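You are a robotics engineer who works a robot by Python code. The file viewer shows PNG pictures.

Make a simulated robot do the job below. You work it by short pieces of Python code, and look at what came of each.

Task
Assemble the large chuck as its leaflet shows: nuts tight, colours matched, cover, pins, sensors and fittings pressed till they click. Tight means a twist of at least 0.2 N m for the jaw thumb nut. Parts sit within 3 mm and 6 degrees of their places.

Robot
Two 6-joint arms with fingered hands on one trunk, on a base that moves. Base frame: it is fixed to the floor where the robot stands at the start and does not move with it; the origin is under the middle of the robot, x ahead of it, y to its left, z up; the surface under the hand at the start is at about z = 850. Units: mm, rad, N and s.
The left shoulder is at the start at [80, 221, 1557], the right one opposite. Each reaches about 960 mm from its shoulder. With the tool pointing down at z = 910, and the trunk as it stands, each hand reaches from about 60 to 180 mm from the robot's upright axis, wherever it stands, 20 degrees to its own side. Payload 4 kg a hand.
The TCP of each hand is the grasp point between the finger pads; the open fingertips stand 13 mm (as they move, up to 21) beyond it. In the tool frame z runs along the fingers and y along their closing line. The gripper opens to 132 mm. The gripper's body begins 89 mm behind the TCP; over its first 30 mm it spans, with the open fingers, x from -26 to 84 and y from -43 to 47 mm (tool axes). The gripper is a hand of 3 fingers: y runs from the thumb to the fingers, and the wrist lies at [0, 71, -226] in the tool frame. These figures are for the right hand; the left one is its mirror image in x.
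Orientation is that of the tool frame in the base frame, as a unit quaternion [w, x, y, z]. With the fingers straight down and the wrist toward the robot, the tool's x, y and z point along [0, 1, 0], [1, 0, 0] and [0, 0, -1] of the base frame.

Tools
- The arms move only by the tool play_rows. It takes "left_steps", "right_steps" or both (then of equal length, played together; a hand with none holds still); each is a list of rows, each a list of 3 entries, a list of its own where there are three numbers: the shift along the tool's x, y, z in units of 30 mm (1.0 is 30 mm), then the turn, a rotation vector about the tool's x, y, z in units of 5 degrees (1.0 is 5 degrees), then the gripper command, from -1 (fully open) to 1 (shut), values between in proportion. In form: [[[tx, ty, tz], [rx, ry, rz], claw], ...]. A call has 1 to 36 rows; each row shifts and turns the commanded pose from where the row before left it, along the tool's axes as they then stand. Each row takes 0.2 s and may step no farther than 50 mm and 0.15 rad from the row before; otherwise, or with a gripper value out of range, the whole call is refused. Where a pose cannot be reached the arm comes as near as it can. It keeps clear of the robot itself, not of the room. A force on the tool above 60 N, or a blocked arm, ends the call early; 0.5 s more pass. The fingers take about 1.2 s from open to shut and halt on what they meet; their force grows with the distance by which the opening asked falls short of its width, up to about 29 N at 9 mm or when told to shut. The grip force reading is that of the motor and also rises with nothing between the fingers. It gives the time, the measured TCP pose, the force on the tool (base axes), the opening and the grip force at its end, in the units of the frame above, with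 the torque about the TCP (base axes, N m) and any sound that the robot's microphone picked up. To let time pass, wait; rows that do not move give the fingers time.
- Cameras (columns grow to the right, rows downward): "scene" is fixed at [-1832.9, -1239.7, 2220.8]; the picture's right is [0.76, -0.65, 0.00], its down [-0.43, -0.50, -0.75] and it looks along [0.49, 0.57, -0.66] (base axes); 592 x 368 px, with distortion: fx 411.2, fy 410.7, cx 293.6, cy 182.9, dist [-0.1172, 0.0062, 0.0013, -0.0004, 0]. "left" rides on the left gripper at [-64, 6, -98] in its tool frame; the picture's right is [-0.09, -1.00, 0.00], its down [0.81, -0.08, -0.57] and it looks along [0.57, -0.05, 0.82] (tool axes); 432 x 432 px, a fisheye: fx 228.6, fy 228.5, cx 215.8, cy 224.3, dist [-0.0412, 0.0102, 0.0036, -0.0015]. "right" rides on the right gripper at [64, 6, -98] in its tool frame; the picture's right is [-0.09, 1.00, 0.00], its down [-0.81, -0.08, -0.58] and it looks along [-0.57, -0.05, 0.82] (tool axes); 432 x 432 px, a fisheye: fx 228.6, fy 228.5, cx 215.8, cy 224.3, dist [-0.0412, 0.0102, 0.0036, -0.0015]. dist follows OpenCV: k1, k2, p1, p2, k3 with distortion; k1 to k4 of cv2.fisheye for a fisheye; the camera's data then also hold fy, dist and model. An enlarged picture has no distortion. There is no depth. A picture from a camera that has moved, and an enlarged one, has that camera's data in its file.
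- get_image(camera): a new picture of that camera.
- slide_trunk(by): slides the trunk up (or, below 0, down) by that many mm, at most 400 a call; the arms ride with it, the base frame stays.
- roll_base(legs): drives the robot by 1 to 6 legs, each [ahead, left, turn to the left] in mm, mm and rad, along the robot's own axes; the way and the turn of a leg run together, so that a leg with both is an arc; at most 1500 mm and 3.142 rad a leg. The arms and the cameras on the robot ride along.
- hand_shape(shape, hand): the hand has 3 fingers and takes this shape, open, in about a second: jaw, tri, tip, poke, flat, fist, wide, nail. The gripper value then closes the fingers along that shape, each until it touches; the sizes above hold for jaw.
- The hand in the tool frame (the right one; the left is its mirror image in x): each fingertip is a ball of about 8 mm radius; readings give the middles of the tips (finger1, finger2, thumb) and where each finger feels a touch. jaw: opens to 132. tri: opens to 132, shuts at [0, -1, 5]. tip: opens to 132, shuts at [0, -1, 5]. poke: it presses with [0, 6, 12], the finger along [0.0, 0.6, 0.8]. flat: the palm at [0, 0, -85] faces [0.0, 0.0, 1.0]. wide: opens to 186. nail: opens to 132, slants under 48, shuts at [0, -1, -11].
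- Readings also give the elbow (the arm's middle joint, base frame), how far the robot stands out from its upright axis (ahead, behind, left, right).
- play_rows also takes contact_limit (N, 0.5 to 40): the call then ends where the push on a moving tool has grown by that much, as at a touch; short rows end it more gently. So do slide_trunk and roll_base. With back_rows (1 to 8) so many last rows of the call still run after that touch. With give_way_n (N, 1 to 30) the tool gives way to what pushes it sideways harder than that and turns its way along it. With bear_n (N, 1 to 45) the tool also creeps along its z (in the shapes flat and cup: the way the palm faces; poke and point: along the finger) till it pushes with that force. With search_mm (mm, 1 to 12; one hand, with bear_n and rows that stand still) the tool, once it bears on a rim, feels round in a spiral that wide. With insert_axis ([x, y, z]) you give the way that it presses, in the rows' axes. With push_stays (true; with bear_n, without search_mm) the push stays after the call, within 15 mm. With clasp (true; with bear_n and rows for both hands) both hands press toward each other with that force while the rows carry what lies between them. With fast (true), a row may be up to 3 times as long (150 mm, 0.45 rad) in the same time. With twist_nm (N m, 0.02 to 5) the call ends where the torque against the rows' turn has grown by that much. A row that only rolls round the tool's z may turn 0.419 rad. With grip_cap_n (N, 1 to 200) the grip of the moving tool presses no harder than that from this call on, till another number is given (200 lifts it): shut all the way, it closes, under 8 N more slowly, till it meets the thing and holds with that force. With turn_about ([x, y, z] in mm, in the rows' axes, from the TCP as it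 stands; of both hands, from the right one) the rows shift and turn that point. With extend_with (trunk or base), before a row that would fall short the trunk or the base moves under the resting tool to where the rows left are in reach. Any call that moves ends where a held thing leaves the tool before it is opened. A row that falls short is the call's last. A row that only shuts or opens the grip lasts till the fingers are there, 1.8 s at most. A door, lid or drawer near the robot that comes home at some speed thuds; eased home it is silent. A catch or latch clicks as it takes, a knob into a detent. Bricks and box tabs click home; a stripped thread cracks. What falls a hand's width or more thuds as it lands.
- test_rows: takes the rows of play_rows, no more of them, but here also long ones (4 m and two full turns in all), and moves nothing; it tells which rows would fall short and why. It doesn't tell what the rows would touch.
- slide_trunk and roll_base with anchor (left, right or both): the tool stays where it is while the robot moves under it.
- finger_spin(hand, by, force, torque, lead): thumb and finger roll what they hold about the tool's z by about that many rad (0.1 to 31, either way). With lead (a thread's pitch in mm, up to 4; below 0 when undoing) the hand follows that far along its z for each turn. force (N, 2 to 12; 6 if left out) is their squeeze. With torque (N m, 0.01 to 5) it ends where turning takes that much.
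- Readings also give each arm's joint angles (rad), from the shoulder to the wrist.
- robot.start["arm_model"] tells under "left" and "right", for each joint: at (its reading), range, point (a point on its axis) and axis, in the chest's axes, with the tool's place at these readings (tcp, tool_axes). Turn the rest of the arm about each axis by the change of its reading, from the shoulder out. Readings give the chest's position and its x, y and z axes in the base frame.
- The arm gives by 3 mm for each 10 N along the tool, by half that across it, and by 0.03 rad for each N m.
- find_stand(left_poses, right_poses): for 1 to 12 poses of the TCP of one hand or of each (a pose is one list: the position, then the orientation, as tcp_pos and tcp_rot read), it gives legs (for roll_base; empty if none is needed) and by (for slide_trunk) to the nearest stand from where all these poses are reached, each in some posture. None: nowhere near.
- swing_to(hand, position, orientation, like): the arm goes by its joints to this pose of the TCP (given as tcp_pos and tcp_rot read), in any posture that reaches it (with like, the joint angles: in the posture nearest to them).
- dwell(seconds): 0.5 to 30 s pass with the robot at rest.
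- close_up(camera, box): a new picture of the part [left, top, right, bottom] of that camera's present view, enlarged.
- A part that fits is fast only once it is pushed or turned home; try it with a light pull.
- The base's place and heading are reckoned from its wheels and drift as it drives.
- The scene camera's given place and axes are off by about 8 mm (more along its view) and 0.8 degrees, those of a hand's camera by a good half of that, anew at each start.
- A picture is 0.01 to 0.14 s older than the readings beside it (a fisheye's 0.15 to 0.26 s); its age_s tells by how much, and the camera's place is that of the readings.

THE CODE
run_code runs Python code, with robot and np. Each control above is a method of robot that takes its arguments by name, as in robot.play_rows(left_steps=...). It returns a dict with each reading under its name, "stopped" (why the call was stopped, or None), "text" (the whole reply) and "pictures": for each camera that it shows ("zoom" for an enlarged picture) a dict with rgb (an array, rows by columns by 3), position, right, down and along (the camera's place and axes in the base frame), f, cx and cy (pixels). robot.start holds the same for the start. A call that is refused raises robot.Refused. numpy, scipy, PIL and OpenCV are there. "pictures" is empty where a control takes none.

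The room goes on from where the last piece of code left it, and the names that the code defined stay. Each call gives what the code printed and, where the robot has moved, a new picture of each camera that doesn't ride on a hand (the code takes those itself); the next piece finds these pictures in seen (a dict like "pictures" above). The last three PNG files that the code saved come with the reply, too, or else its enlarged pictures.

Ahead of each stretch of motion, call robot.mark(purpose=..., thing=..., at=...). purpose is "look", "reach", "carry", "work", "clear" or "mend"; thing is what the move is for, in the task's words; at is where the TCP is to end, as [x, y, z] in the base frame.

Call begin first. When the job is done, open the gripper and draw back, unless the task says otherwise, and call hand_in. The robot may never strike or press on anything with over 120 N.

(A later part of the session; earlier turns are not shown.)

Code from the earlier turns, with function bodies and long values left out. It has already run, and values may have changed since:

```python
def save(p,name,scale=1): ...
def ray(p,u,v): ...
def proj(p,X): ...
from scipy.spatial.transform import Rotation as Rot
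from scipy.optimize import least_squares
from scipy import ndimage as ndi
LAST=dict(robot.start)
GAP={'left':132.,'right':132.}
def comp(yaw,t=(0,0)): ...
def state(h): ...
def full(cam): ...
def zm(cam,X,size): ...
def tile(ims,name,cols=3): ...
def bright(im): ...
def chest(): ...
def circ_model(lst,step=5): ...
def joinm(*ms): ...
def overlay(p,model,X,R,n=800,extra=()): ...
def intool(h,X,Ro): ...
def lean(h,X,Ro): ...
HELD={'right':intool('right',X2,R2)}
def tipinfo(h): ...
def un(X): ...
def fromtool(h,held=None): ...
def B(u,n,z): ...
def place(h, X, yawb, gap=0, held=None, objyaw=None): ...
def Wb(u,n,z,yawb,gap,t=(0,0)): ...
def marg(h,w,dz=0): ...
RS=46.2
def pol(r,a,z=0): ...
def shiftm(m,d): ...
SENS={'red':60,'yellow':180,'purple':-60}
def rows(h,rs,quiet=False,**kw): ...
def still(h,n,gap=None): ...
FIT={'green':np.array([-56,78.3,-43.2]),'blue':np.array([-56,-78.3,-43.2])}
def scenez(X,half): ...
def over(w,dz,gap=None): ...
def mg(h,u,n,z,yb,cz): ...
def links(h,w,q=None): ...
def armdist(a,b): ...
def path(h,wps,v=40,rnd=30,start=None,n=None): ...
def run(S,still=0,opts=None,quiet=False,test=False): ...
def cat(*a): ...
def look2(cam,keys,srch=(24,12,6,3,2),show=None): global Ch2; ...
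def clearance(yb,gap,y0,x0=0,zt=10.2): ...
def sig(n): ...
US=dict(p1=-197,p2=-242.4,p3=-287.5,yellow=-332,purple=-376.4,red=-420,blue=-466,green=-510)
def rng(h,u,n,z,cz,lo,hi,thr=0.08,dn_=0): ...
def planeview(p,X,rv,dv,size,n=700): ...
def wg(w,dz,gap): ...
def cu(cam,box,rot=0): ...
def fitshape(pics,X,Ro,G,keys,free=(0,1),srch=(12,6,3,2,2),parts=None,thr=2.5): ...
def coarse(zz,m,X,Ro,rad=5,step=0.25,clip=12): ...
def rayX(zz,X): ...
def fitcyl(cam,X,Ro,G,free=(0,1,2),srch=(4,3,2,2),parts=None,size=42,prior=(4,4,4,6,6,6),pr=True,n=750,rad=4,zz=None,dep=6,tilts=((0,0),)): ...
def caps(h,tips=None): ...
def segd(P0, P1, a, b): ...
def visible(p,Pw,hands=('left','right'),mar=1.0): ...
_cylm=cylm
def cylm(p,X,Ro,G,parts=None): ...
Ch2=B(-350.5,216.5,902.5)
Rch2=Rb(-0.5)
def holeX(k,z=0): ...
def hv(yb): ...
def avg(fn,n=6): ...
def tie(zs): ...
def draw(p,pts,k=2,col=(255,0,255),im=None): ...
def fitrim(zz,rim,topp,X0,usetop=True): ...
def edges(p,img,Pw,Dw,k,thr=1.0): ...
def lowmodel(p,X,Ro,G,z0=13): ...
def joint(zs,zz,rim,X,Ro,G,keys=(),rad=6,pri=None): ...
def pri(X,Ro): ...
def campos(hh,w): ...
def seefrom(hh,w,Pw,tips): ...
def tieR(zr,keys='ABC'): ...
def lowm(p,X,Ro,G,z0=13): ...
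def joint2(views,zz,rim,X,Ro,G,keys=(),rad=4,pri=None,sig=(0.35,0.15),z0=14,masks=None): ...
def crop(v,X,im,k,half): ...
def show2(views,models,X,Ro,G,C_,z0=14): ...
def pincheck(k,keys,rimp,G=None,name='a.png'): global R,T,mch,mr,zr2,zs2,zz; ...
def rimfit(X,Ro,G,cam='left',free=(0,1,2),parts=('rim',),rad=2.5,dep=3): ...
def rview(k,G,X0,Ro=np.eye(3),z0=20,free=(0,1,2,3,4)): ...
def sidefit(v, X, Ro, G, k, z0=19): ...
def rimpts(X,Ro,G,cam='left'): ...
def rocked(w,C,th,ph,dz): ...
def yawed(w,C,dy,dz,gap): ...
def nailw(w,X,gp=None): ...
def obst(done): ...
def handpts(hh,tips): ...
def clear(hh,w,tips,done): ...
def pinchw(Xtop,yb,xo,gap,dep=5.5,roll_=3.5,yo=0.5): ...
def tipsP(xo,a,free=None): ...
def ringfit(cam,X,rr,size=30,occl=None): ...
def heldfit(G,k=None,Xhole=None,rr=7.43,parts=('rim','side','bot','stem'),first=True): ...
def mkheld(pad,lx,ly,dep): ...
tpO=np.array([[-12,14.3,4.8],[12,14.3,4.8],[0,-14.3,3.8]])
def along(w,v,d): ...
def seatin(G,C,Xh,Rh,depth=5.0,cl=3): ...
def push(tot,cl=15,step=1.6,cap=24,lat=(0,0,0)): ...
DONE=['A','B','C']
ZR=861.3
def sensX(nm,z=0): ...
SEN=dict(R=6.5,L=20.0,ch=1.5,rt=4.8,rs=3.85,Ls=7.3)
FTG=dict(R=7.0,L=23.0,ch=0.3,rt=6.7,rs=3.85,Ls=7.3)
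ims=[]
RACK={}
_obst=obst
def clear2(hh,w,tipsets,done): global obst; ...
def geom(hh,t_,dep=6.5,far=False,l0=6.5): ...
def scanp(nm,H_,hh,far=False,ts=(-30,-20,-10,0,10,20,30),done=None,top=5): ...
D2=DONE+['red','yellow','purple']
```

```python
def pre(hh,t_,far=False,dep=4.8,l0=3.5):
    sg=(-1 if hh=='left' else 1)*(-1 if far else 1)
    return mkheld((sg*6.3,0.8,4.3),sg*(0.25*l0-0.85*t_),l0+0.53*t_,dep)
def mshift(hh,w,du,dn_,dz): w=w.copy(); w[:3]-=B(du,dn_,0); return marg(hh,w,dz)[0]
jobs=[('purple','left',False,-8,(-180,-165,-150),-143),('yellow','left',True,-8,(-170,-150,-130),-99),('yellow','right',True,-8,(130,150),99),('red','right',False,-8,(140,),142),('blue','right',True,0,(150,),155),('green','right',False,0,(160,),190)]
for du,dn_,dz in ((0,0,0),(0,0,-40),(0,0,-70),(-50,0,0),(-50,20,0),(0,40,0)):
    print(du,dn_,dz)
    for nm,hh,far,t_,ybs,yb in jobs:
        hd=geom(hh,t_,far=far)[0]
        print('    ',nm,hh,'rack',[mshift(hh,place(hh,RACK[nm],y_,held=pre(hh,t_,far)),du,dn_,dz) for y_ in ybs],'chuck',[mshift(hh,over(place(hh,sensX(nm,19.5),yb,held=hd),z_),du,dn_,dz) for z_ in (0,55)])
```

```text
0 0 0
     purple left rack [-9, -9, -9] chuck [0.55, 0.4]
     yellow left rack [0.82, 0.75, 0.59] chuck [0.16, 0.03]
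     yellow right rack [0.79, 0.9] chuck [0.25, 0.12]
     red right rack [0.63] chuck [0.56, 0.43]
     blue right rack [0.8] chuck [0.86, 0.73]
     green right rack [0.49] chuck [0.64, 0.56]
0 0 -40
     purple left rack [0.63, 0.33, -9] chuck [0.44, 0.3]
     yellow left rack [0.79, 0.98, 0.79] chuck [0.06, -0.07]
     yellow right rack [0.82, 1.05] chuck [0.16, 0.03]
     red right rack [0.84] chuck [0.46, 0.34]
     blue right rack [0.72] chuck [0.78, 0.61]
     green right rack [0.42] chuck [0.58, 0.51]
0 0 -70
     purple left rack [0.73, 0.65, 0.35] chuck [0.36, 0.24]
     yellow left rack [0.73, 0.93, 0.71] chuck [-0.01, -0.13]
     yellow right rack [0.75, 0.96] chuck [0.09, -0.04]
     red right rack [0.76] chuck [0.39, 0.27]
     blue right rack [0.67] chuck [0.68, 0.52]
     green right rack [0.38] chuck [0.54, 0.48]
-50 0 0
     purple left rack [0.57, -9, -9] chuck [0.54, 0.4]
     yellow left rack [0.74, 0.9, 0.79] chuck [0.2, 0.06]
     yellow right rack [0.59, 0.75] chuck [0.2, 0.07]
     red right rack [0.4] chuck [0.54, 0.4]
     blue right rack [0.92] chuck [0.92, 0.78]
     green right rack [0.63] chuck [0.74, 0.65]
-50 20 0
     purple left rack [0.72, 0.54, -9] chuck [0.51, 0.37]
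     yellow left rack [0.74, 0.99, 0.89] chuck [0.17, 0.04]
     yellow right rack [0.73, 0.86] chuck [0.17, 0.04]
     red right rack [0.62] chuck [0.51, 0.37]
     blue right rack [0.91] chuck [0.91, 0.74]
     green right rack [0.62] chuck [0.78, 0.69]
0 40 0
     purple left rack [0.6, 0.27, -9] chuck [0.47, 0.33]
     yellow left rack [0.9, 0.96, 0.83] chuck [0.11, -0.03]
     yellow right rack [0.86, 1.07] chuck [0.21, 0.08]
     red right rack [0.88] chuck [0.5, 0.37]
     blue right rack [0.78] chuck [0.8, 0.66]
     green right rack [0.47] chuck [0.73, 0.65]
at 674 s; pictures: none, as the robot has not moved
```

```python
nm='yellow'; h='left'
PRE=pre(h,-8,far=True); wg_=place(h,RACK[nm],-150,21,held=PRE); wh=over(wg_,13)
robot.mark(purpose='reach',thing='yellow sensor',at=[float(x) for x in wg_[:3]])
s0=state(h); s0[6]=0; OFF=3.2
S0=np.array([s0,over(s0,-1.2,11.5),over(s0,1.5,13),over(s0,6,13),over(s0,16,13),over(s0,30,14)])
mid=Wb(-345,300,980,-160,19,(s0[4:6]+wg_[4:6])/2)
S=cat(S0,path(h,[mid,over(wg_,60),wh],start=S0[-1],v=32)); 
print([clear(h,w_,tpO,DONE) for w_ in S[3:11]]); S[1:,2]+=OFF
run(dict(left=S,right=np.array([state('right')]*len(S))),still=3,test=True)
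hd=geom(h,-8,far=True)[0]; print('arms at ring',round(armdist(links('left',place(h,sensX(nm,19.5),-99,held=hd)),links('right',state('right')))))
```

```text
[(-2.9, 'pinC'), (1.7, 'pinC'), (10.1, 'pinC'), (11.8, 'pinA'), (12.6, 'pinA'), (26.5, 'nutA'), (27.6, 'nutA'), (38.3, 'nutA')]
16 every row is in reach
left fingertips at the last pose, as now bent (base frame): [[73.0, -478.0, 885.0], [84.0, -503.0, 892.0], [91.0, -493.0, 889.0]]
right fingertips at the last pose, as now bent (base frame): [[-64.0, -695.0, 928.0], [-42.0, -684.0, 928.0], [-36.0, -723.0, 929.0]]
arm distance [187, 186, 186, 186, 186, 185, 189, 195, 200, 201, 202, 203, 207, 210, 210, 210, 210]
left [0.73, 0.73, 0.73, 0.73, 0.72, 0.7, 0.71, 0.72, 0.74, 0.8, 0.87, 0.95, 0.93, 0.85, 0.85, 0.85, 0.85]
right [0.37, 0.37, 0.37, 0.37, 0.37, 0.37, 0.37, 0.37, 0.37, 0.37, 0.37, 0.37, 0.37, 0.37, 0.37, 0.37, 0.37]
arms at ring 136
at 674 s; pictures: scene
```

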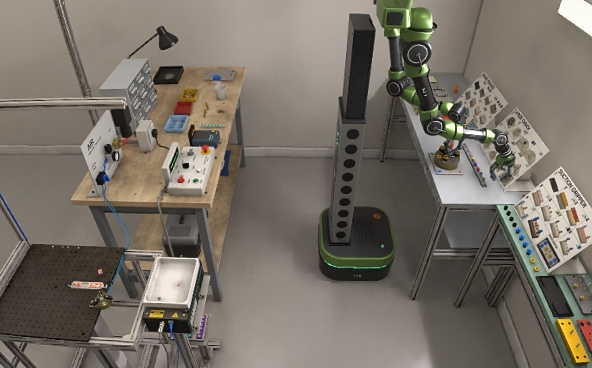

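```python
import time
print(len(S), [np.r_[un(s[:3]),s[3:]].round(1).tolist() for s in S])
r=run(dict(left=S),still=3)
print(r.get('heard'))
X,Ro,im,zz=fitcyl(h,RACK['yellow'],np.eye(3),SEN,rad=5)
X,Ro,im,zz=fitcyl(h,X,np.eye(3),SEN,rad=1,dep=3)
save(im,'a.png',1) if False else tile([im],'a.png',1)
full('left') if False else None
```

```text
14 [[-374.8, 216.7, 946.1, -213.8, 2.6, 16.2, 0.0], [-374.8, 216.7, 948.1, -213.8, 2.6, 16.2, 11.5], [-374.8, 216.7, 950.8, -213.8, 2.6, 16.2, 13.0], [-374.8, 216.7, 955.3, -213.8, 2.6, 16.2, 13.0], [-374.8, 216.7, 965.3, -213.8, 2.6, 16.2, 13.0], [-374.8, 216.7, 979.3, -213.8, 2.6, 16.2, 14.0], [-369.0, 233.0, 980.0, -211.1, 1.6, 14.6, 15.0], [-358.4, 262.7, 981.4, -206.2, -0.2, 11.9, 16.8], [-348.1, 292.5, 980.8, -201.4, -2.1, 9.1, 18.4], [-339.5, 321.5, 972.1, -197.3, -3.9, 6.3, 19.5], [-332.4, 349.0, 958.3, -193.9, -5.7, 3.6, 20.2], [-326.2, 373.5, 939.9, -190.8, -7.3, 1.2, 20.8], [-324.5, 380.0, 909.7, -190.0, -7.7, 0.6, 21.0], [-324.5, 380.0, 895.5, -190.0, -7.7, 0.6, 21.0]]
t 677.3 stopped: None
  left unz [-321.4  378.9  890.1] yawb -150.0 tilt [-7.9  0.9] F [-0.4  0.3 -0.2] M [-0.02, -0.01, -0.01] gap 20.4 gf 0.1
     miss left [ 3.1 -1.1 -5.4] [-0.  -0.2  0.3]
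None
cyl [-330.5  381.9  881.1] tilt [0. 0.] (44, 103)
cyl [-330.5  381.9  881.1] tilt [0. 0.] (50, 103)
at 677 s; pictures: scene, a.png
```

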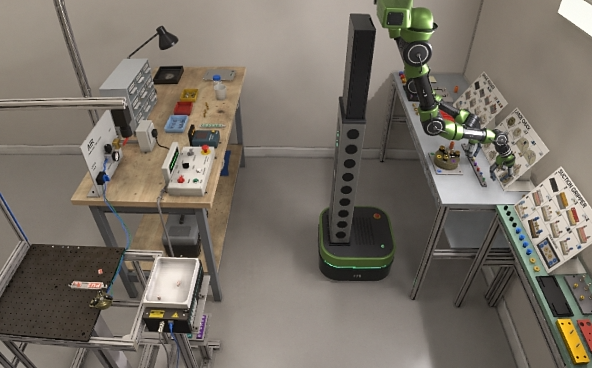

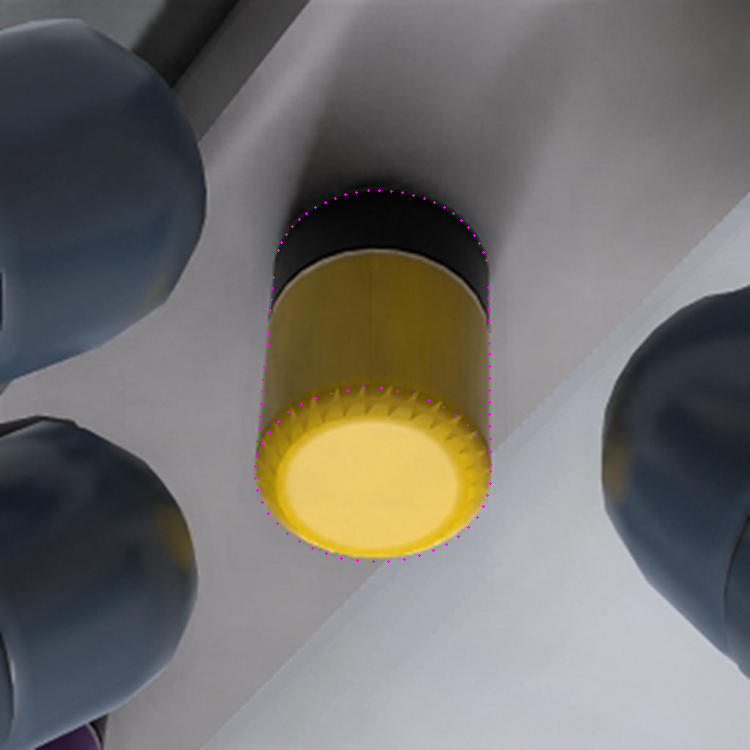

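```python
XS=X.copy()
w=place(h,XS,-150,18,held=PRE); print(un(w[:3]),w[3:])
s0=state(h); mid=w.copy(); mid[2]+=5.5; mid[6]=20
r=run({h:np.array([s0,mid,over(w,2),w])},still=2,opts=dict(contact_limit=4))
tipinfo(h)
X,Ro,im,zz=fitcyl(h,XS,np.eye(3),SEN,rad=2,dep=3)
lean(h,X,Ro); print(PRE[0].round(2))
tile([im],'a.png',1)
```

```text
[-324.2  379.1  879.8] [-190.    -7.7    0.6   18. ]
t 678.5 stopped: None
  left unz [-324.9  379.3  880.3] yawb -149.9 tilt [-7.5  0.5] F [-0.3 -0.   0.2] M [0.01, 0.01, -0.01] gap 18.4 gf 0.1
     miss left [-0.6  0.2  0.5] [ 0.1  0.2 -0.1]
centres z [873.5 877.1 876.7]
cyl [-330.3  381.7  880.3] tilt [0. 0.] (47, 103)
in tool [5.9, 0.67, 0.76] axis lean deg (x,y) [ 7.4 -0.8]
[ 6.9  0.7 -0.5]
at 679 s; pictures: scene, a.png
```

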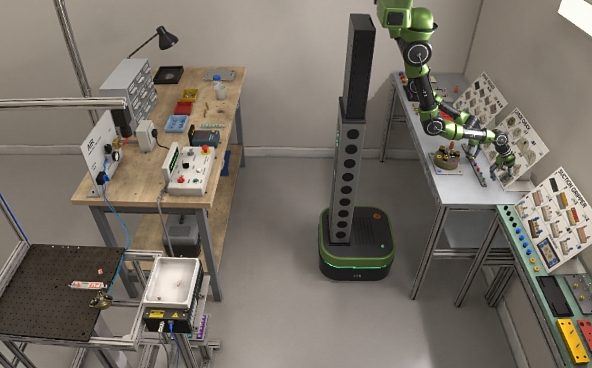

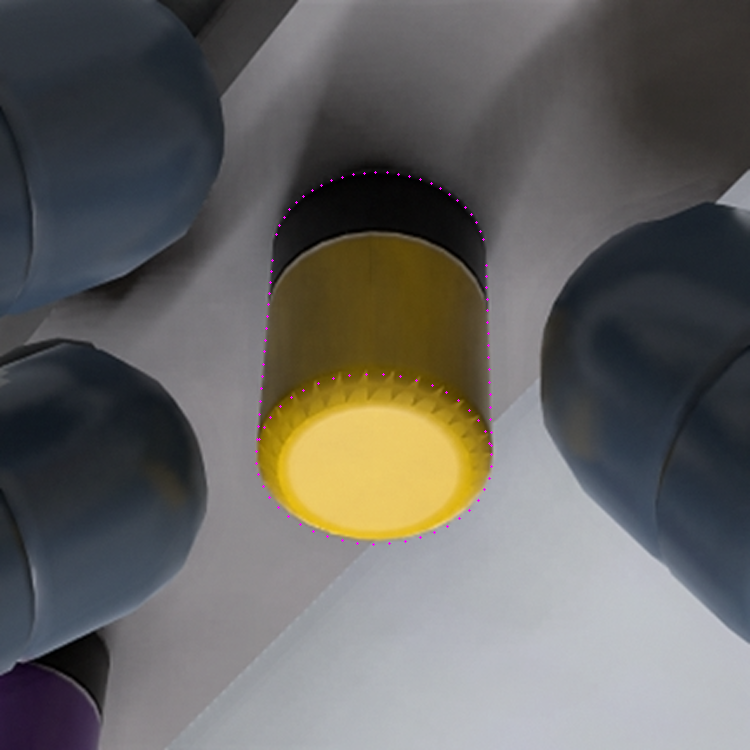

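```python
XS=(XS+X)/2; XS[2]=880.7
w=place(h,XS,-150,15.5,held=PRE); s0=state(h)
r=run({h:np.array([s0,w])},still=0,quiet=True)
r=rows(h,still(h,3,0),grip_cap_n=10); GAP[h]=0
tipinfo(h)
HELD[h]=intool(h,XS,np.eye(3))
Xh,Rh,_,im=heldfit(SEN,parts=('rim','side','bot'))
print('moved',un(Xh-XS), 'base',un(Xh-Rh[:,2]*SEN['L']-(XS-[0,0,SEN['L']])))
tile([im],'a.png',1)
```

```text
t 680.5 stopped: None
  left unz [-325.4  380.6  879.8] yawb -150.0 tilt [-7.6  0.5] F [-0.   0.3  0.3] M [-0.02, -0.01, 0.02] gap 2.7 gf 9.6
     tips [[-12.1, 2.1, 2.3], [12.1, 12.8, 6.4], [-0.1, -8.7, 2.8]] touch [None, [8.8, 7.5, 5.0], [2.7, -2.9, 4.5]]
centres z [875.9 874.9 877.2]
  touch 1 [  73.4 -501.9  875.9] dist 6.4 down -9 deg
  touch 2 [  84.7 -497.7  875.7] dist 6.7 down 12 deg
cyl [-333.3  380.6  881.2] tilt [-2.8 -4.8] (33, 47)
in tool [7.01, 3.87, -0.57] axis lean deg (x,y) [7.5 4.8]
moved [-2.9 -1.2  0.5] base [-2.   0.5  0.6]
at 681 s; pictures: scene, a.png
```

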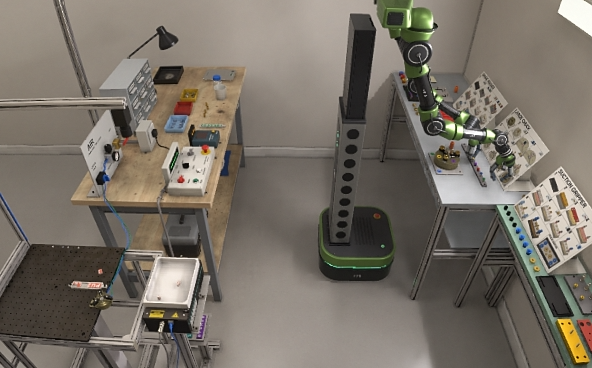

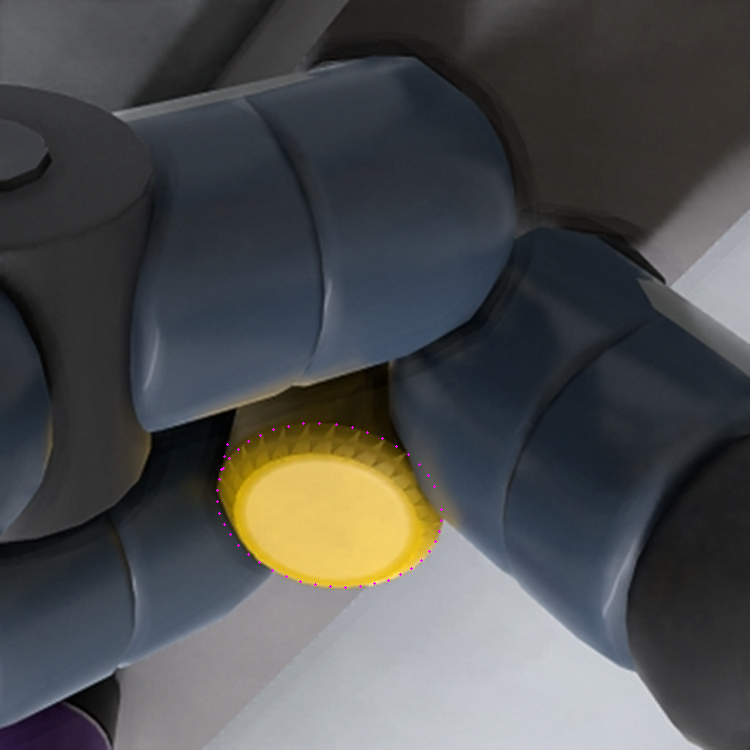

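```python
zs=scenez(Xh-[0,0,10],25)
pr_=robot.get_image(camera='right')['pictures']['right']
pl_=robot.get_image(camera='left')['pictures']['left']
import cv2
from PIL import Image
ims=[cv2.resize(np.array(p['rgb']).astype(np.uint8),(530,530)) for p in (zs,pr_,pl_)]
Image.fromarray(np.hstack(ims)).save('a.png')
```

```text
at 681 s; pictures: a.png
```

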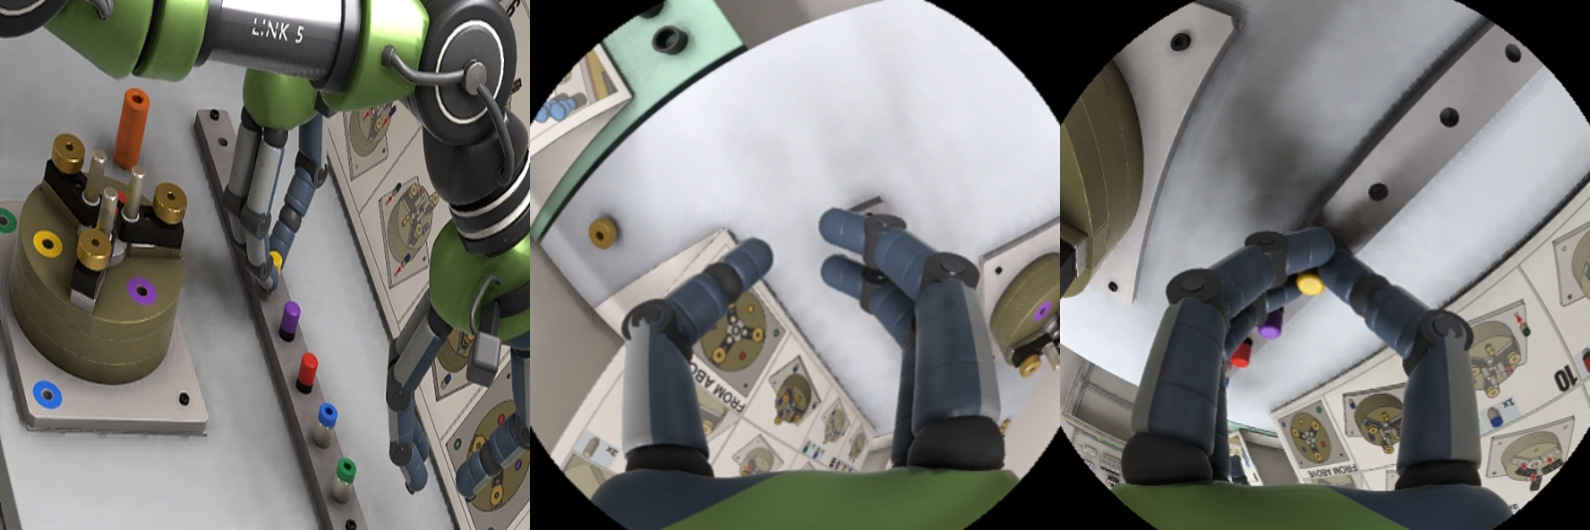

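```python
zz_up=zz
def topfit(zz,X,Ro,r0=5.0,fixr=None,pr=True,srch=(4,3,2,2),nst=4):
    # circle of the flat top: centre (on the ray, depth free if radius is fixed) and tilt
    img=ndi.gaussian_filter(bright(zz['rgb']).astype(np.float32),(0.7,0.7,0)); a=np.radians(np.arange(0,360,nst)); U=np.c_[np.cos(a),np.sin(a),0*a]; Dd=np.c_[-np.sin(a),np.cos(a),0*a]
    x=np.r_[X,Rot.from_matrix(Ro).as_rotvec()[:2],fixr or r0]; X0=X.copy()
    for k in srch:
        R_=Rot.from_rotvec([x[3],x[4],0]).as_matrix(); P=x[:3]+x[5]*U@R_.T
        ok,e,nr=edges(zz,img,P,Dd@R_.T,k,1.5)
        if zz.get('t')==LAST['time_s']: ok&=visible(zz,P,mar=0.2)
        def f(x):
            R_=Rot.from_rotvec([x[3],x[4],0]).as_matrix(); o=((proj(zz,x[:3]+x[5]*U@R_.T)-e)*nr).sum(1)[ok]/0.25
            return np.r_[o,(x[5]-fixr)/0.002 if fixr else (x[2]-X0[2])/0.01]
        s=least_squares(f,x,loss='cauchy'); x=s.x
    R_=Rot.from_rotvec([x[3],x[4],0]).as_matrix(); cov=np.linalg.inv(s.jac.T@s.jac)
    if pr: print('top',un(x[:3]),'tilt',np.degrees(un(R_[:,2])[:2]).round(1),'r %.2f'%x[5],'sd',np.degrees(np.sqrt(np.diag(cov))[3:5]).round(2),'n',ok.sum(),(np.abs(s.fun)<2).sum())
    return x[:3],R_,x[5],(x[5]*U,Dd)
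Xu,Ru,ru,mu=topfit(zz_up,X,np.eye(3),5.0,srch=(6,4,3,2))
z2=zm(h,Xh-[0,0,3],24)
Xt,Rt,rt,mt=topfit(z2,Xh,Rh,fixr=ru,srch=(8,5,3,2))
tile([overlay(zz_up,mu,Xu,Ru,750),overlay(z2,mt,Xt,Rt,750)],'a.png',2)
```

```text
top [-330.5  381.8  880.3] tilt [-7.9  5.4] r 5.36 sd [0.3 0.2] n 31 32
top [-333.6  380.8  880.6] tilt [-3.6 -5.2] r 5.36 sd [0.1 0.2] n 60 55
at 681 s; pictures: a.png
```

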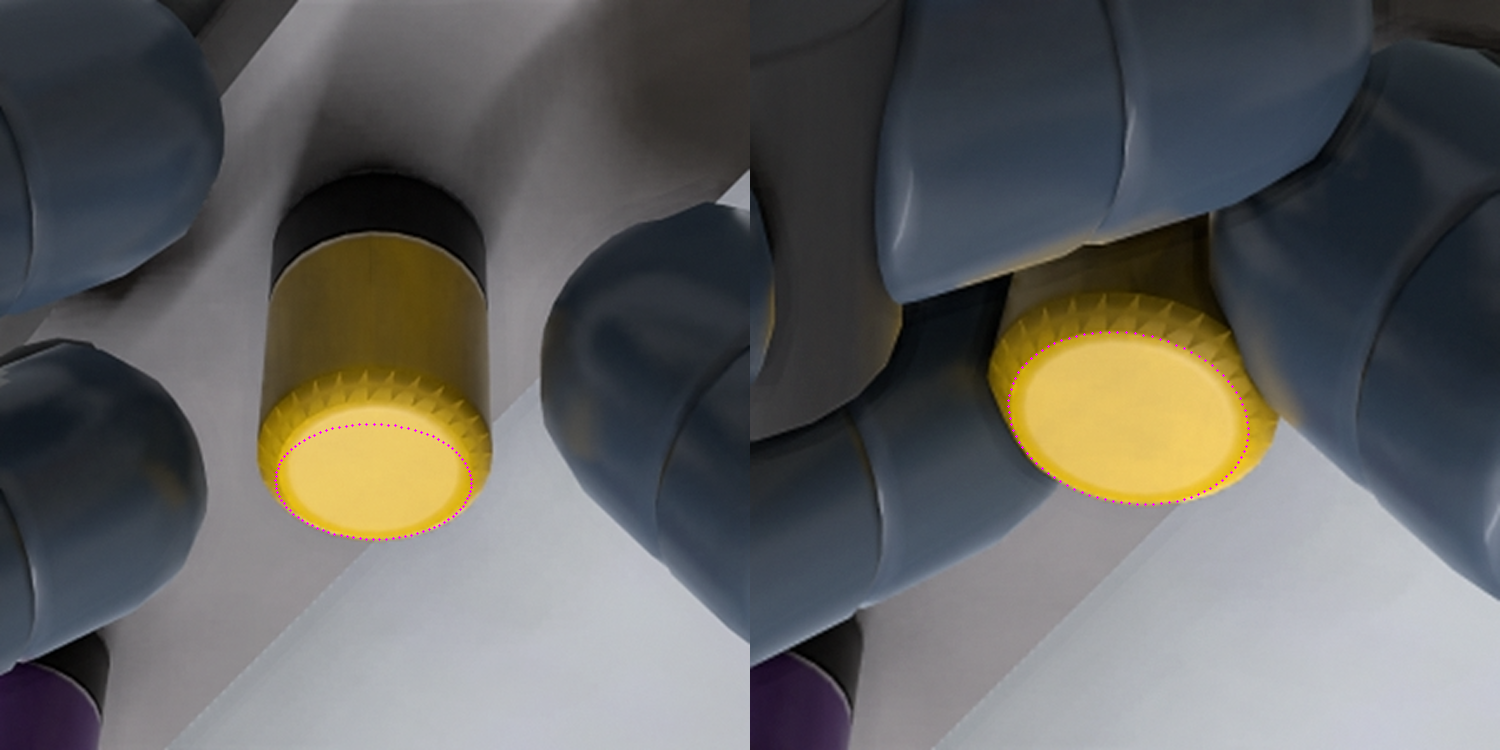

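```python
def faceoutline(zz,X,ch=2,frac=0.5,R=6.5):
    img=ndi.gaussian_filter(zz['rgb'].astype(np.float32)[...,ch],0.8); c=proj(zz,X)[0]; rp=zz['f']*R/np.linalg.norm(X-zz['position']); pts=[]
    for a in np.radians(np.arange(0,360,4)):
        ss=np.arange(0,rp*1.05,0.2); q=(c+ss[:,None]*[np.cos(a),np.sin(a)]).astype(np.float32); pf=cv2.remap(img,q[None,:,0],q[None,:,1],cv2.INTER_LINEAR)[0]
        v0=np.median(pf[:len(ss)//3]); j=np.argmax(pf<v0*0.8)
        if j==0: continue
        lo=pf[j:j+int(rp*0.25/0.2)].min(); th=lo+(v0-lo)*frac; j=np.argmax(pf<th); pts.append(q[j])
    return np.array(pts)
def circfit(zz,pts,X,Ro,fixr=None):
    rays=[ray(zz,u,v) for u,v in pts]; O=np.array([r_[0] for r_ in rays]); Dn=np.array([r_[1] for r_ in rays])
    def f(x):
        n_=Rot.from_rotvec([x[3],x[4],0]).as_matrix()[:,2]; t=((x[:3]-O)@n_)/(Dn@n_)
        return np.r_[(np.linalg.norm(O+t[:,None]*Dn-x[:3],axis=1)-x[5])/0.04,(x[5]-fixr)/0.001 if fixr else (x[2]-X[2])/0.01]
    s=least_squares(f,np.r_[X,Rot.from_matrix(Ro).as_rotvec()[:2],fixr or 4.8],loss='cauchy'); x=s.x; R_=Rot.from_rotvec([x[3],x[4],0]).as_matrix()
    print('top',un(x[:3]),'tilt',np.degrees(un(R_[:,2])[:2]).round(1),'r %.2f'%x[5],'n',len(pts),(np.abs(s.fun)<2).sum()); return x[:3],R_,x[5]
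pu=faceoutline(zz_up,X); Xu,Ru,ru=circfit(zz_up,pu,X,np.eye(3))
pt=faceoutline(z2,Xh); Xt,Rt,rt=circfit(z2,pt,Xh,Rh,ru)
cm=lambda r_: circ_model([(r_,0)],4)
tile([overlay(zz_up,cm(ru),Xu,Ru,750),overlay(z2,cm(rt),Xt,Rt,750)],'a.png',2)
print('from base',np.degrees(un(Xt-Xu)[:2]/19.45))
```

```text
top [-329.6  381.2  880.3] tilt [0.7 0.4] r 4.77 n 90 84
top [-332.4  380.2  881.8] tilt [-2.7 -4.7] r 4.77 n 90 79
from base [-8.2 -2.9]
at 681 s; pictures: a.png
```

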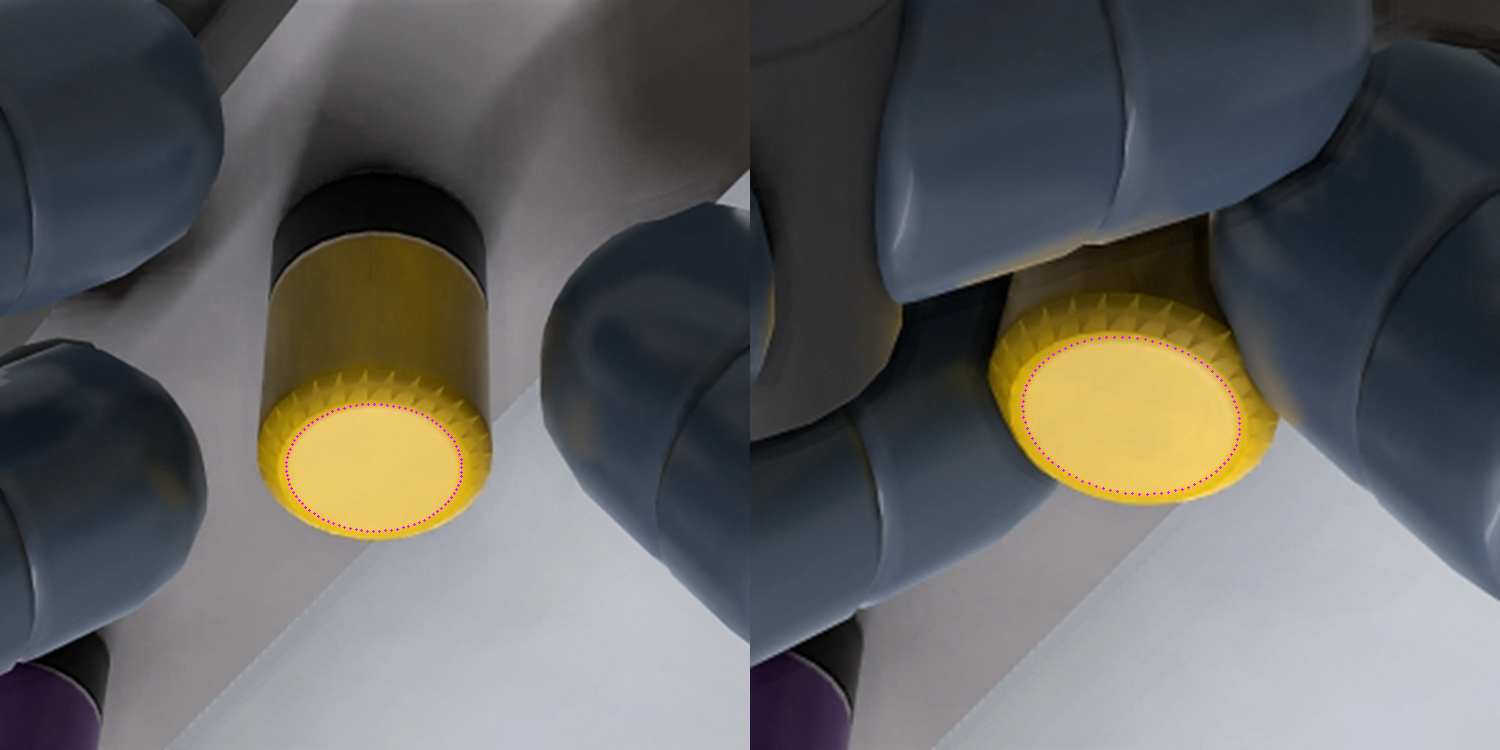

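```python
Rh=Rot.from_rotvec(np.cross([0,0,1],B(np.radians(-3.1),np.radians(-4.9),1))).as_matrix(); print(np.degrees(un(Rh[:,2])[:2]))
HELD[h]=lean(h,Xh,Rh); G=SEN
C=sensX('yellow'); print('ring',un(C), [(k,un(sensX(k))) for k in ('purple','red','blue','green')])
tips=np.array(LAST['left']['tips']) if 'left' in LAST and 'tips' in LAST['left'] else None
print([k for k in LAST])
_,tsets=geom('left',-8,far=True)
tc=np.array([[12.1,12.8,6.4],[-12.1,2.1,2.3],[0,-8.7,2.8]]); tsets=(tc,(tc+tsets[2])/2,tsets[2])
for yb in (-115,-110,-105,-102,-99,-96,-93,-90):
    w=place(h,C+[0,0,G['L']],yb); w2=over(w,-2); print(yb,w[4:6].round(1),clear2(h,w,tsets[:2],DONE),clear2(h,w2,tsets[:2],DONE),marg(h,w)[0],marg(h,over(w,15))[0],marg(h,over(w,55))[0],round(armdist(links('left',w),links('right',state('right')))))
```

```text
[-3.1 -4.9]
in tool [7.01, 3.87, -0.57] axis lean deg (x,y) [7.7 4.9]
ring [-350.4  173.4  902.4] [('purple', array([-391. ,  242.3,  902.4])), ('red', array([-311. ,  243. ,  902.4])), ('blue', array([-428.6,  162.9,  859.2])), ('green', array([-272. ,  164.3,  859.2]))]
['stopped', 'text', 'time_s', 'left_tcp_pos', 'left_tcp_rot', 'left_wrist_force', 'left_ft_torque', 'left_finger_gap', 'left_finger_force', 'left_shape', 'left_fingertips', 'left_joint angles', 'left_elbow', 'right_tcp_pos', 'right_tcp_rot', 'right_wrist_force', 'right_ft_torque', 'right_finger_gap', 'right_finger_force', 'right_shape', 'right_fingertips', 'right_joint angles', 'right_elbow', 'trunk travel left (down, up)', 'robot x, y, heading', 'stands out', 'chest position', 'chest axes', 'pictures', 'arm_model', "left joints allow a turn about the tool's z of", "right joints allow a turn about the tool's z of", 'stopped in row 4 (left hand)', 'heard', 'stopped in row 6 (right hand)', 'stopped in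 row 7 (right hand)', 'stopped in row 5 (right hand)', 'stopped in row 16 (left hand)', 'fingers rolled', 'strokes', 'stopped in row 33 (right hand)', 'stopped in row 10 (left hand)', 'stopped in row 33 (left hand)', 'stopped in row 6 (left hand)', 'stopped in row 5 (left hand)', 'stopped in row 12 (left hand)', 'stopped in row 7 (left hand)', 'left_mean force', 'left_touch', 'right_mean force']
-115 [-9.1  1.2] ((-6.2, 'nutB'), 1.3) ((-7.3, 'nutB'), -0.7) 0.33 0.3 0.2 160
-110 [-9.2  0.4] ((-3.8, 'nutB'), 1.3) ((-4.5, 'nutB'), -0.7) 0.28 0.25 0.15 155
-105 [-9.2 -0.4] ((-1.0, 'nutB'), 1.3) ((-1.4, 'nutB'), -0.7) 0.24 0.2 0.1 151
-102 [-9.2 -0.9] ((0.9, 'nutB'), 1.3) ((0.5, 'nutB'), -0.7) 0.21 0.17 0.07 149
-99 [-9.1 -1.3] ((2.8, 'nutB'), 1.3) ((2.5, 'nutB'), -0.7) 0.19 0.15 0.05 146
-96 [-9.  -1.8] ((4.5, 'nutC'), 1.3) ((4.3, 'nutC'), -0.7) 0.16 0.12 0.02 144
-93 [-8.9 -2.3] ((3.5, 'nutC'), 1.3) ((3.2, 'nutC'), -0.7) 0.14 0.1 -0.01 142
-90 [-8.8 -2.8] ((2.5, 'nutC'), 1.3) ((2.2, 'nutC'), -0.7) 0.11 0.07 -0.03 140
at 681 s; pictures: none, as the robot has not moved
```

```python
def partclear(w,G,done):
    a,b=HELD[h]; Rw=comp(w[3],w[4:6]); X=w[:3]+Rw@a; ax=Rw@b[:,2]; best=(99,None)
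    for d_,rr_ in [(2,G['R']),(G['L']/2,G['R']),(G['L'],G['R']),(G['L']+G['Ls'],G['rs'])]:
        P=(X-ax*d_-Ch2)@Rch2
        for c,rr,H_,nm_ in _obst(done):
            dh=np.linalg.norm(P[:2]-c)-rr-rr_; dz=P[2]-H_; dd=np.hypot(max(dh,0),max(dz,0)) if max(dh,dz)>0 else max(dh,dz)
            if dd<best[0]: best=(round(float(dd),1),nm_)
    return best
s0=state(h); s0[6]=0
wt=place(h,C+[0,0,G['L']+G['Ls']+9],-98); print(un(wt[:3]),wt[3:])
l1,l2,l3=[along(s0,Rh[:,2],d_) for d_ in (2.5,7,14)]
wa=l3.copy(); wa[2]=925
wb=place(h,B(-338,300,992),-135); wc=place(h,B(-349,205,994),-112); wd=place(h,C+[0,0,G['L']+G['Ls']+42],-102)
S=cat(np.array([s0,l1,l2,l3]),path(h,[wa,wb,wc,wd,over(wt,10)],v=34,rnd=22,start=l3),np.array([over(wt,10),over(wt,3),wt]))
for s in S: print(un(s[:3]),s[3:].round(1),clear2(h,s,tsets[:1],DONE),partclear(s,G,DONE),marg(h,s)[0])
run({h:S},still=3,test=True)
```

```text
[-345.7  167.1  936.3] [-138.    -9.1   -1.5    0. ]
[-325.4  380.6  879.8] [-190.    -7.6    0.5    0. ] ((48.2, 'jawA'), 99.0) (87.4, 'body') 0.76
[-325.6  380.4  882.3] [-190.    -7.6    0.5    0. ] ((48.0, 'jawA'), 99.0) (87.2, 'body') 0.78
[-325.8  380.   886.8] [-190.    -7.6    0.5    0. ] ((47.6, 'jawA'), 99.0) (86.7, 'body') 0.81
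[-326.2  379.4  893.7] [-190.    -7.6    0.5    0. ] ((47.7, 'jawA'), 99.0) (86.1, 'body') 0.85
[-326.2  379.3  911.6] [-190.    -7.6    0.5    0. ] ((50.0, 'nutA'), 99.0) (86.4, 'body') 0.95
[-327.1  362.5  938.4] [-186.9   -7.7    1.2    0. ] ((49.0, 'nutA'), 99.0) (73.2, 'body') 0.89
[-328.4  337.2  958.7] [-182.2   -7.9    2.4    0. ] ((40.7, 'nutA'), 99.0) (52.2, 'nutA') 0.75
[-329.8  311.7  978.9] [-177.5   -8.1    3.6    0. ] ((36.5, 'nutA'), 85.5) (34.8, 'nutA') 0.62
[-332.6  281.7  990.2] [-171.2   -8.3    3.6    0. ] ((37.4, 'pinA'), 72.7) (29.2, 'nutA') 0.48
[-336.7  249.4  991.2] [-163.6   -8.7    2.5    0. ] ((25.6, 'pinA'), 73.2) (15.6, 'pinA') 0.36
[-340.7  217.2  991.7] [-156.    -9.     1.3    0. ] ((25.2, 'pinB'), 73.7) (17.1, 'pinB') 0.24
[-343.8  188.   983.4] [-148.3   -9.2    0.1    0. ] ((18.6, 'pinB'), 65.5) (13.4, 'pinB') 0.14
[-345.4  167.7  960.9] [-140.6   -9.1   -1.1    0. ] ((20.6, 'pinC'), 43.0) (25.8, 'pinB') 0.1
[-345.7  167.1  946.3] [-138.    -9.1   -1.5    0. ] ((15.0, 'nutC'), 28.4) (19.0, 'body') 0.11
[-345.7  167.1  939.3] [-138.    -9.1   -1.5    0. ] ((12.8, 'nutB'), 21.4) (12.0, 'body') 0.13
[-345.7  167.1  936.3] [-138.    -9.1   -1.5    0. ] ((11.1, 'nutB'), 18.4) (9.0, 'body') 0.13
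18 every row is in reach
left fingertips at the last pose, as now bent (base frame): [[-103.0, -363.0, 932.0], [-95.0, -389.0, 933.0], [-87.0, -365.0, 932.0]]
left [0.76, 0.78, 0.81, 0.85, 0.95, 0.89, 0.75, 0.62, 0.48, 0.36, 0.24, 0.14, 0.1, 0.11, 0.13, 0.13, 0.13, 0.13, 0.13]
at 681 s; pictures: scene
```

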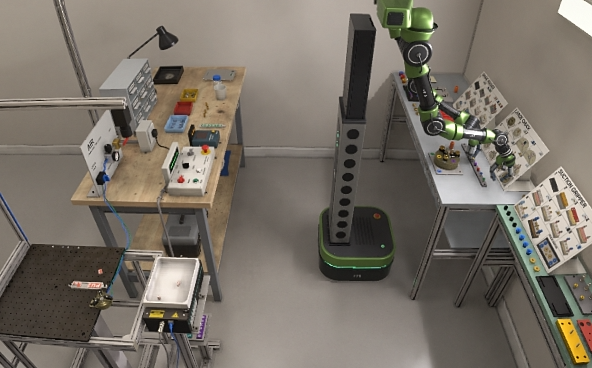

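```python
wb=place(h,B(-338,300,994),-137); wc=place(h,B(-349,195,999),-114); wd=place(h,C+[0,0,G['L']+G['Ls']+45],-105)
S=cat(np.array([s0,l1,l2,l3]),path(h,[wa,wb,wc,wd,over(wt,12)],v=30,rnd=20,start=l3),np.array([over(wt,12),over(wt,4),wt]))
print(min(clear2(h,s,tsets[:1],DONE)[0] for s in S),min(partclear(s,G,DONE) for s in S[:-3]),min(marg(h,s)[0] for s in S))
robot.mark(purpose='carry',thing='yellow sensor',at=[float(v) for v in place(h,C+[0,0,G['L']],-98)[:3]])
r=run({h:S},still=3); tipinfo(h)
Xh,Rh=fromtool(h); z2=zm(h,Xh-[0,0,3],24); pt=faceoutline(z2,Xh); Xt,Rt,rt=circfit(z2,pt,Xh,Rh,ru)
Xh,Rh,_,im=heldfit(G,parts=('rim','side'))
zs=avg(lambda:scenez(C+[0,0,15],11),3)
ims=[cv2.resize(bright(np.array(p['rgb']).astype(np.uint8)),s_) for p,s_ in ((zs,(700,452)),(full('left'),(452,452)))]+[cv2.resize(im,(452,452))]
Image.fromarray(np.hstack(ims)[:,:1600]).save('a.png')
```

```text
(11.1, 'nutB') (18.7, 'pinA') 0.1
t 684.4 stopped: None
  left unz [-344.9  167.8  935.2] yawb -98.0 tilt [-9.3 -1.7] F [ 0.1  0.3 -0.2] M [-0.03, 0.0, -0.01] gap 2.4 gf 9.9
     tips [[-12.1, 2.1, 2.3], [12.1, 12.8, 6.4], [0.5, -9.5, 3.5]] touch [None, [9.2, 8.3, 5.5], [3.3, -3.0, 4.7]]
     miss left [ 0.8  0.6 -1.1] [-0.  -0.2 -0.2]
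centres z [931.4 931.7 931. ]
  touch 1 [ -93.  -385.1  931.8] dist 5.4 down -1 deg
  touch 2 [ -88.6 -373.2  930.8] dist 7.2 down 2 deg
top [-348.9  172.   938.7] tilt [1.1 1.6] r 4.77 n 90 82
cyl [-350.8  177.9  933.2] tilt [-2.4 -2.3] (17, 35)
in tool [10.43, 4.22, 3.89] axis lean deg (x,y) [6.1 7.7]
at 684 s; pictures: scene, a.png
```

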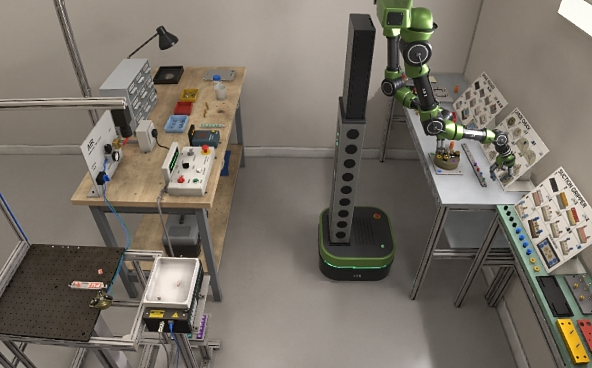

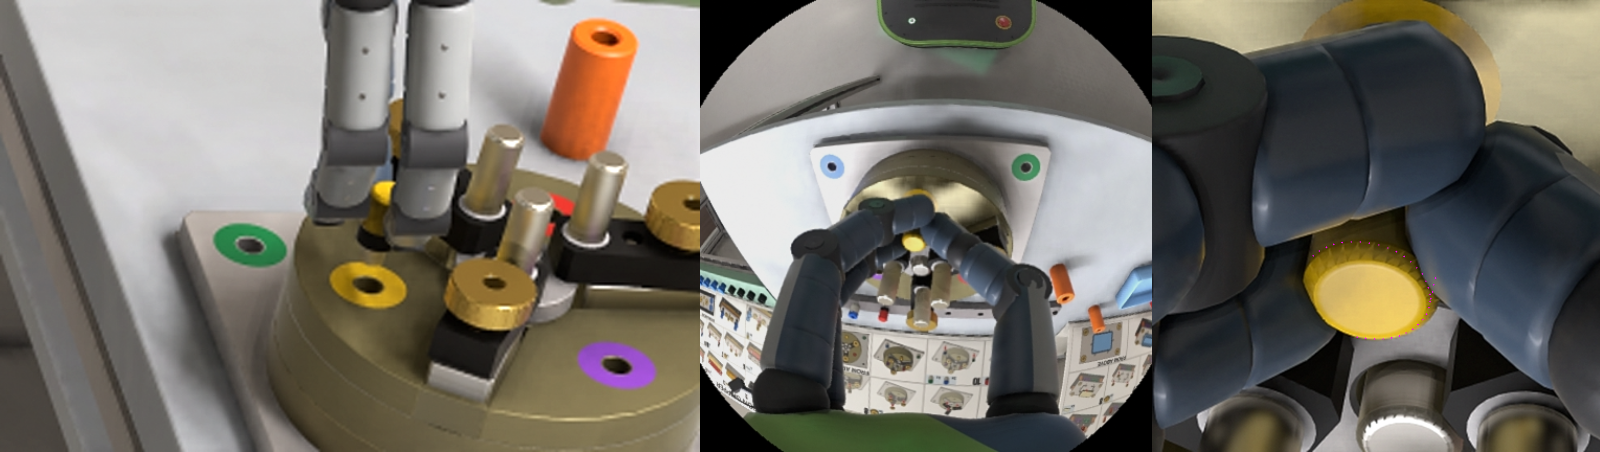

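```python
look2(h,['green','blue'],show='b.png'); C=sensX('yellow')
Cy,n_=ringfit(h,C,12,size=40); print('yellow ring',un(Cy),un(Cy-C),n_)
z2=avg(lambda:zm(h,Xt,24),3); pt=faceoutline(z2,Xt); Xt,Rt,rt=circfit(z2,pt,Xt,Rt,ru); lean(h,Xt,Rt)
z3=zm(h,Xt-[0,0,15],60)
zs=avg(lambda:scenez(C+[0,0,15],6),6)
Image.fromarray(np.hstack([cv2.resize(bright(zs['rgb']),(1000,640),interpolation=cv2.INTER_CUBIC),overlay(z3,cm(ru),Xt,Rt,640,extra=[Cy+cm(12)[0]])[:,:600]])).save('a.png')
```

```text
chuck [-351.5  220.4  902.8] (43, 180)
yellow ring [-350.9  173.7  902.8] [ 0.2 -0.4  0. ] (17, 26)
top [-348.9  172.   938.7] tilt [1.1 1.6] r 4.77 n 90 87
in tool [5.14, 3.66, -2.48] axis lean deg (x,y) [9.4 3.6]
at 684 s; pictures: b.png, a.png
```

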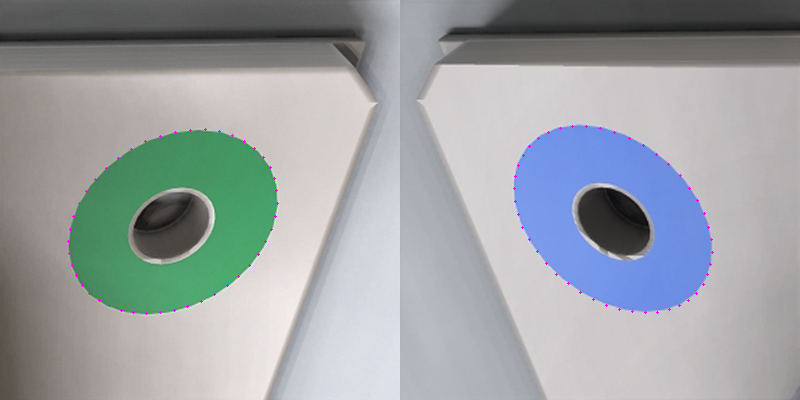

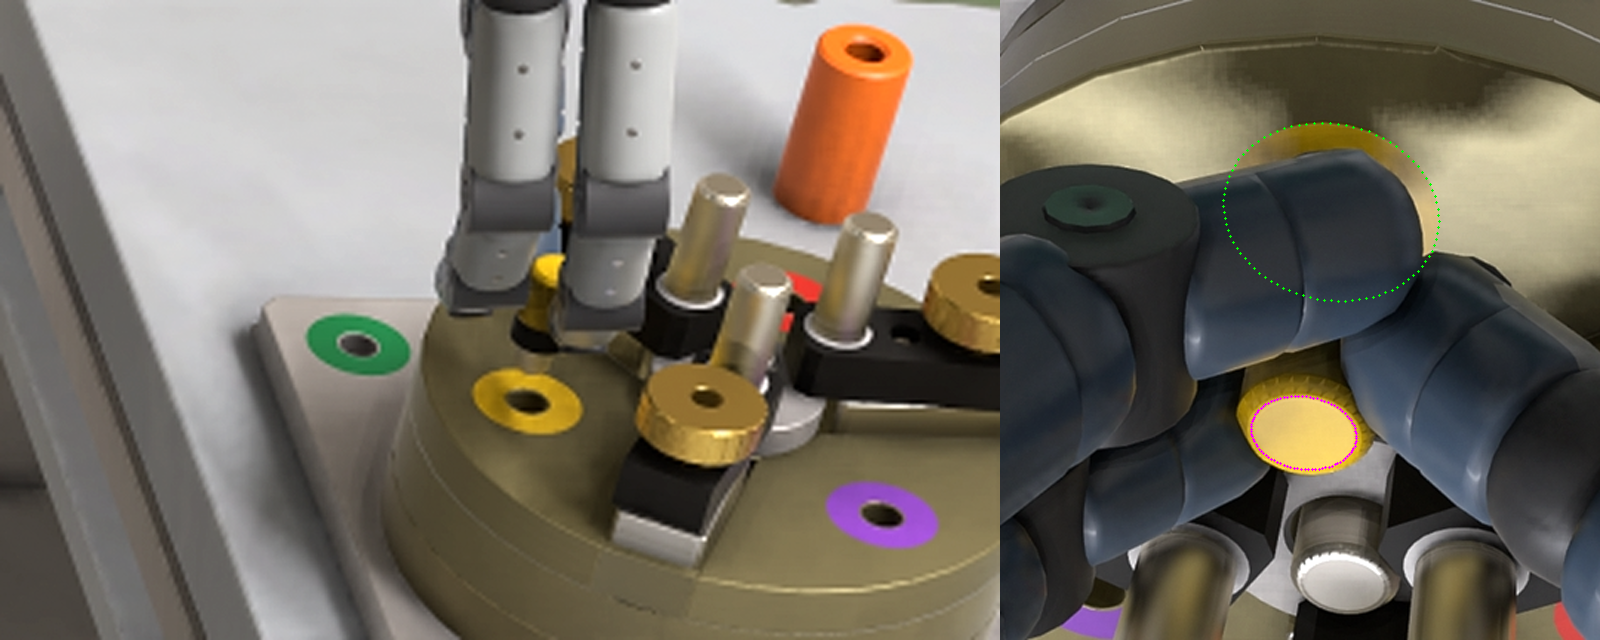

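```python
def tie2(zs,keys):
    m=joinm(*[shiftm(circ_model([(12,0)],8),pol(RS,SENS[k]) if k in SENS else FIT[k]) for k in keys]); X,s=coarse(zs,m,Ch2,Rch2,rad=14,step=0.4); z2=dict(zs); z2['position']=np.array(zs['position'])-(X-Ch2)
    X,s=coarse(z2,m,Ch2,Rch2,rad=0.8,step=0.05); z2['position']=z2['position']-(X-Ch2); z2['t']=-1; return z2,m
zs2,mr=tie2(zs,['yellow','purple','green'])
zs2,_=tie2(zs2,['yellow'])
def sil(p,X,Ro,G):
    return _cylm(p,X,Ro,dict(G,extra=[(G['R'],-G['L']+6.3,(-80,81))]),('rim','side','bot','stem'))
HELD[h]=(np.array([7.01,3.87,-0.57]),intool(h,Xt,Rot.from_rotvec(np.cross([0,0,1],B(np.radians(0.2),np.radians(0.6),1))).as_matrix())[1]); Xh,Rh=fromtool(h); print(un(Xh),np.degrees(un(Rh[:,2])[:2]),'tip off',un(Xh-Rh[:,2]*(G['L']+G['Ls'])-Cy))
def sshow(v,X,Ro,G,mr,half=26,Cc=None):
    vb=dict(v); vb['rgb']=bright(v['rgb']); k=6; im=draw(vb,Ch2+mr[0]@Rch2.T,k); raw=cv2.resize(vb['rgb'],None,fx=k,fy=k,interpolation=cv2.INTER_CUBIC)
    im=draw(v,X+sil(v,X,Ro,G)[0]@Ro.T,k,(0,255,0),im); Cc=X-[0,0,20] if Cc is None else Cc; return [crop(v,Cc,i_,k,half) for i_ in (raw,im)]
tile(sshow(zs2,Xh,Rh,G,mr),'a.png',2)
```

```text
[-349.6  174.   937.1] [0.2 0.6] tip off [1.3 0.  7.5]
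at 684 s; pictures: a.png
```

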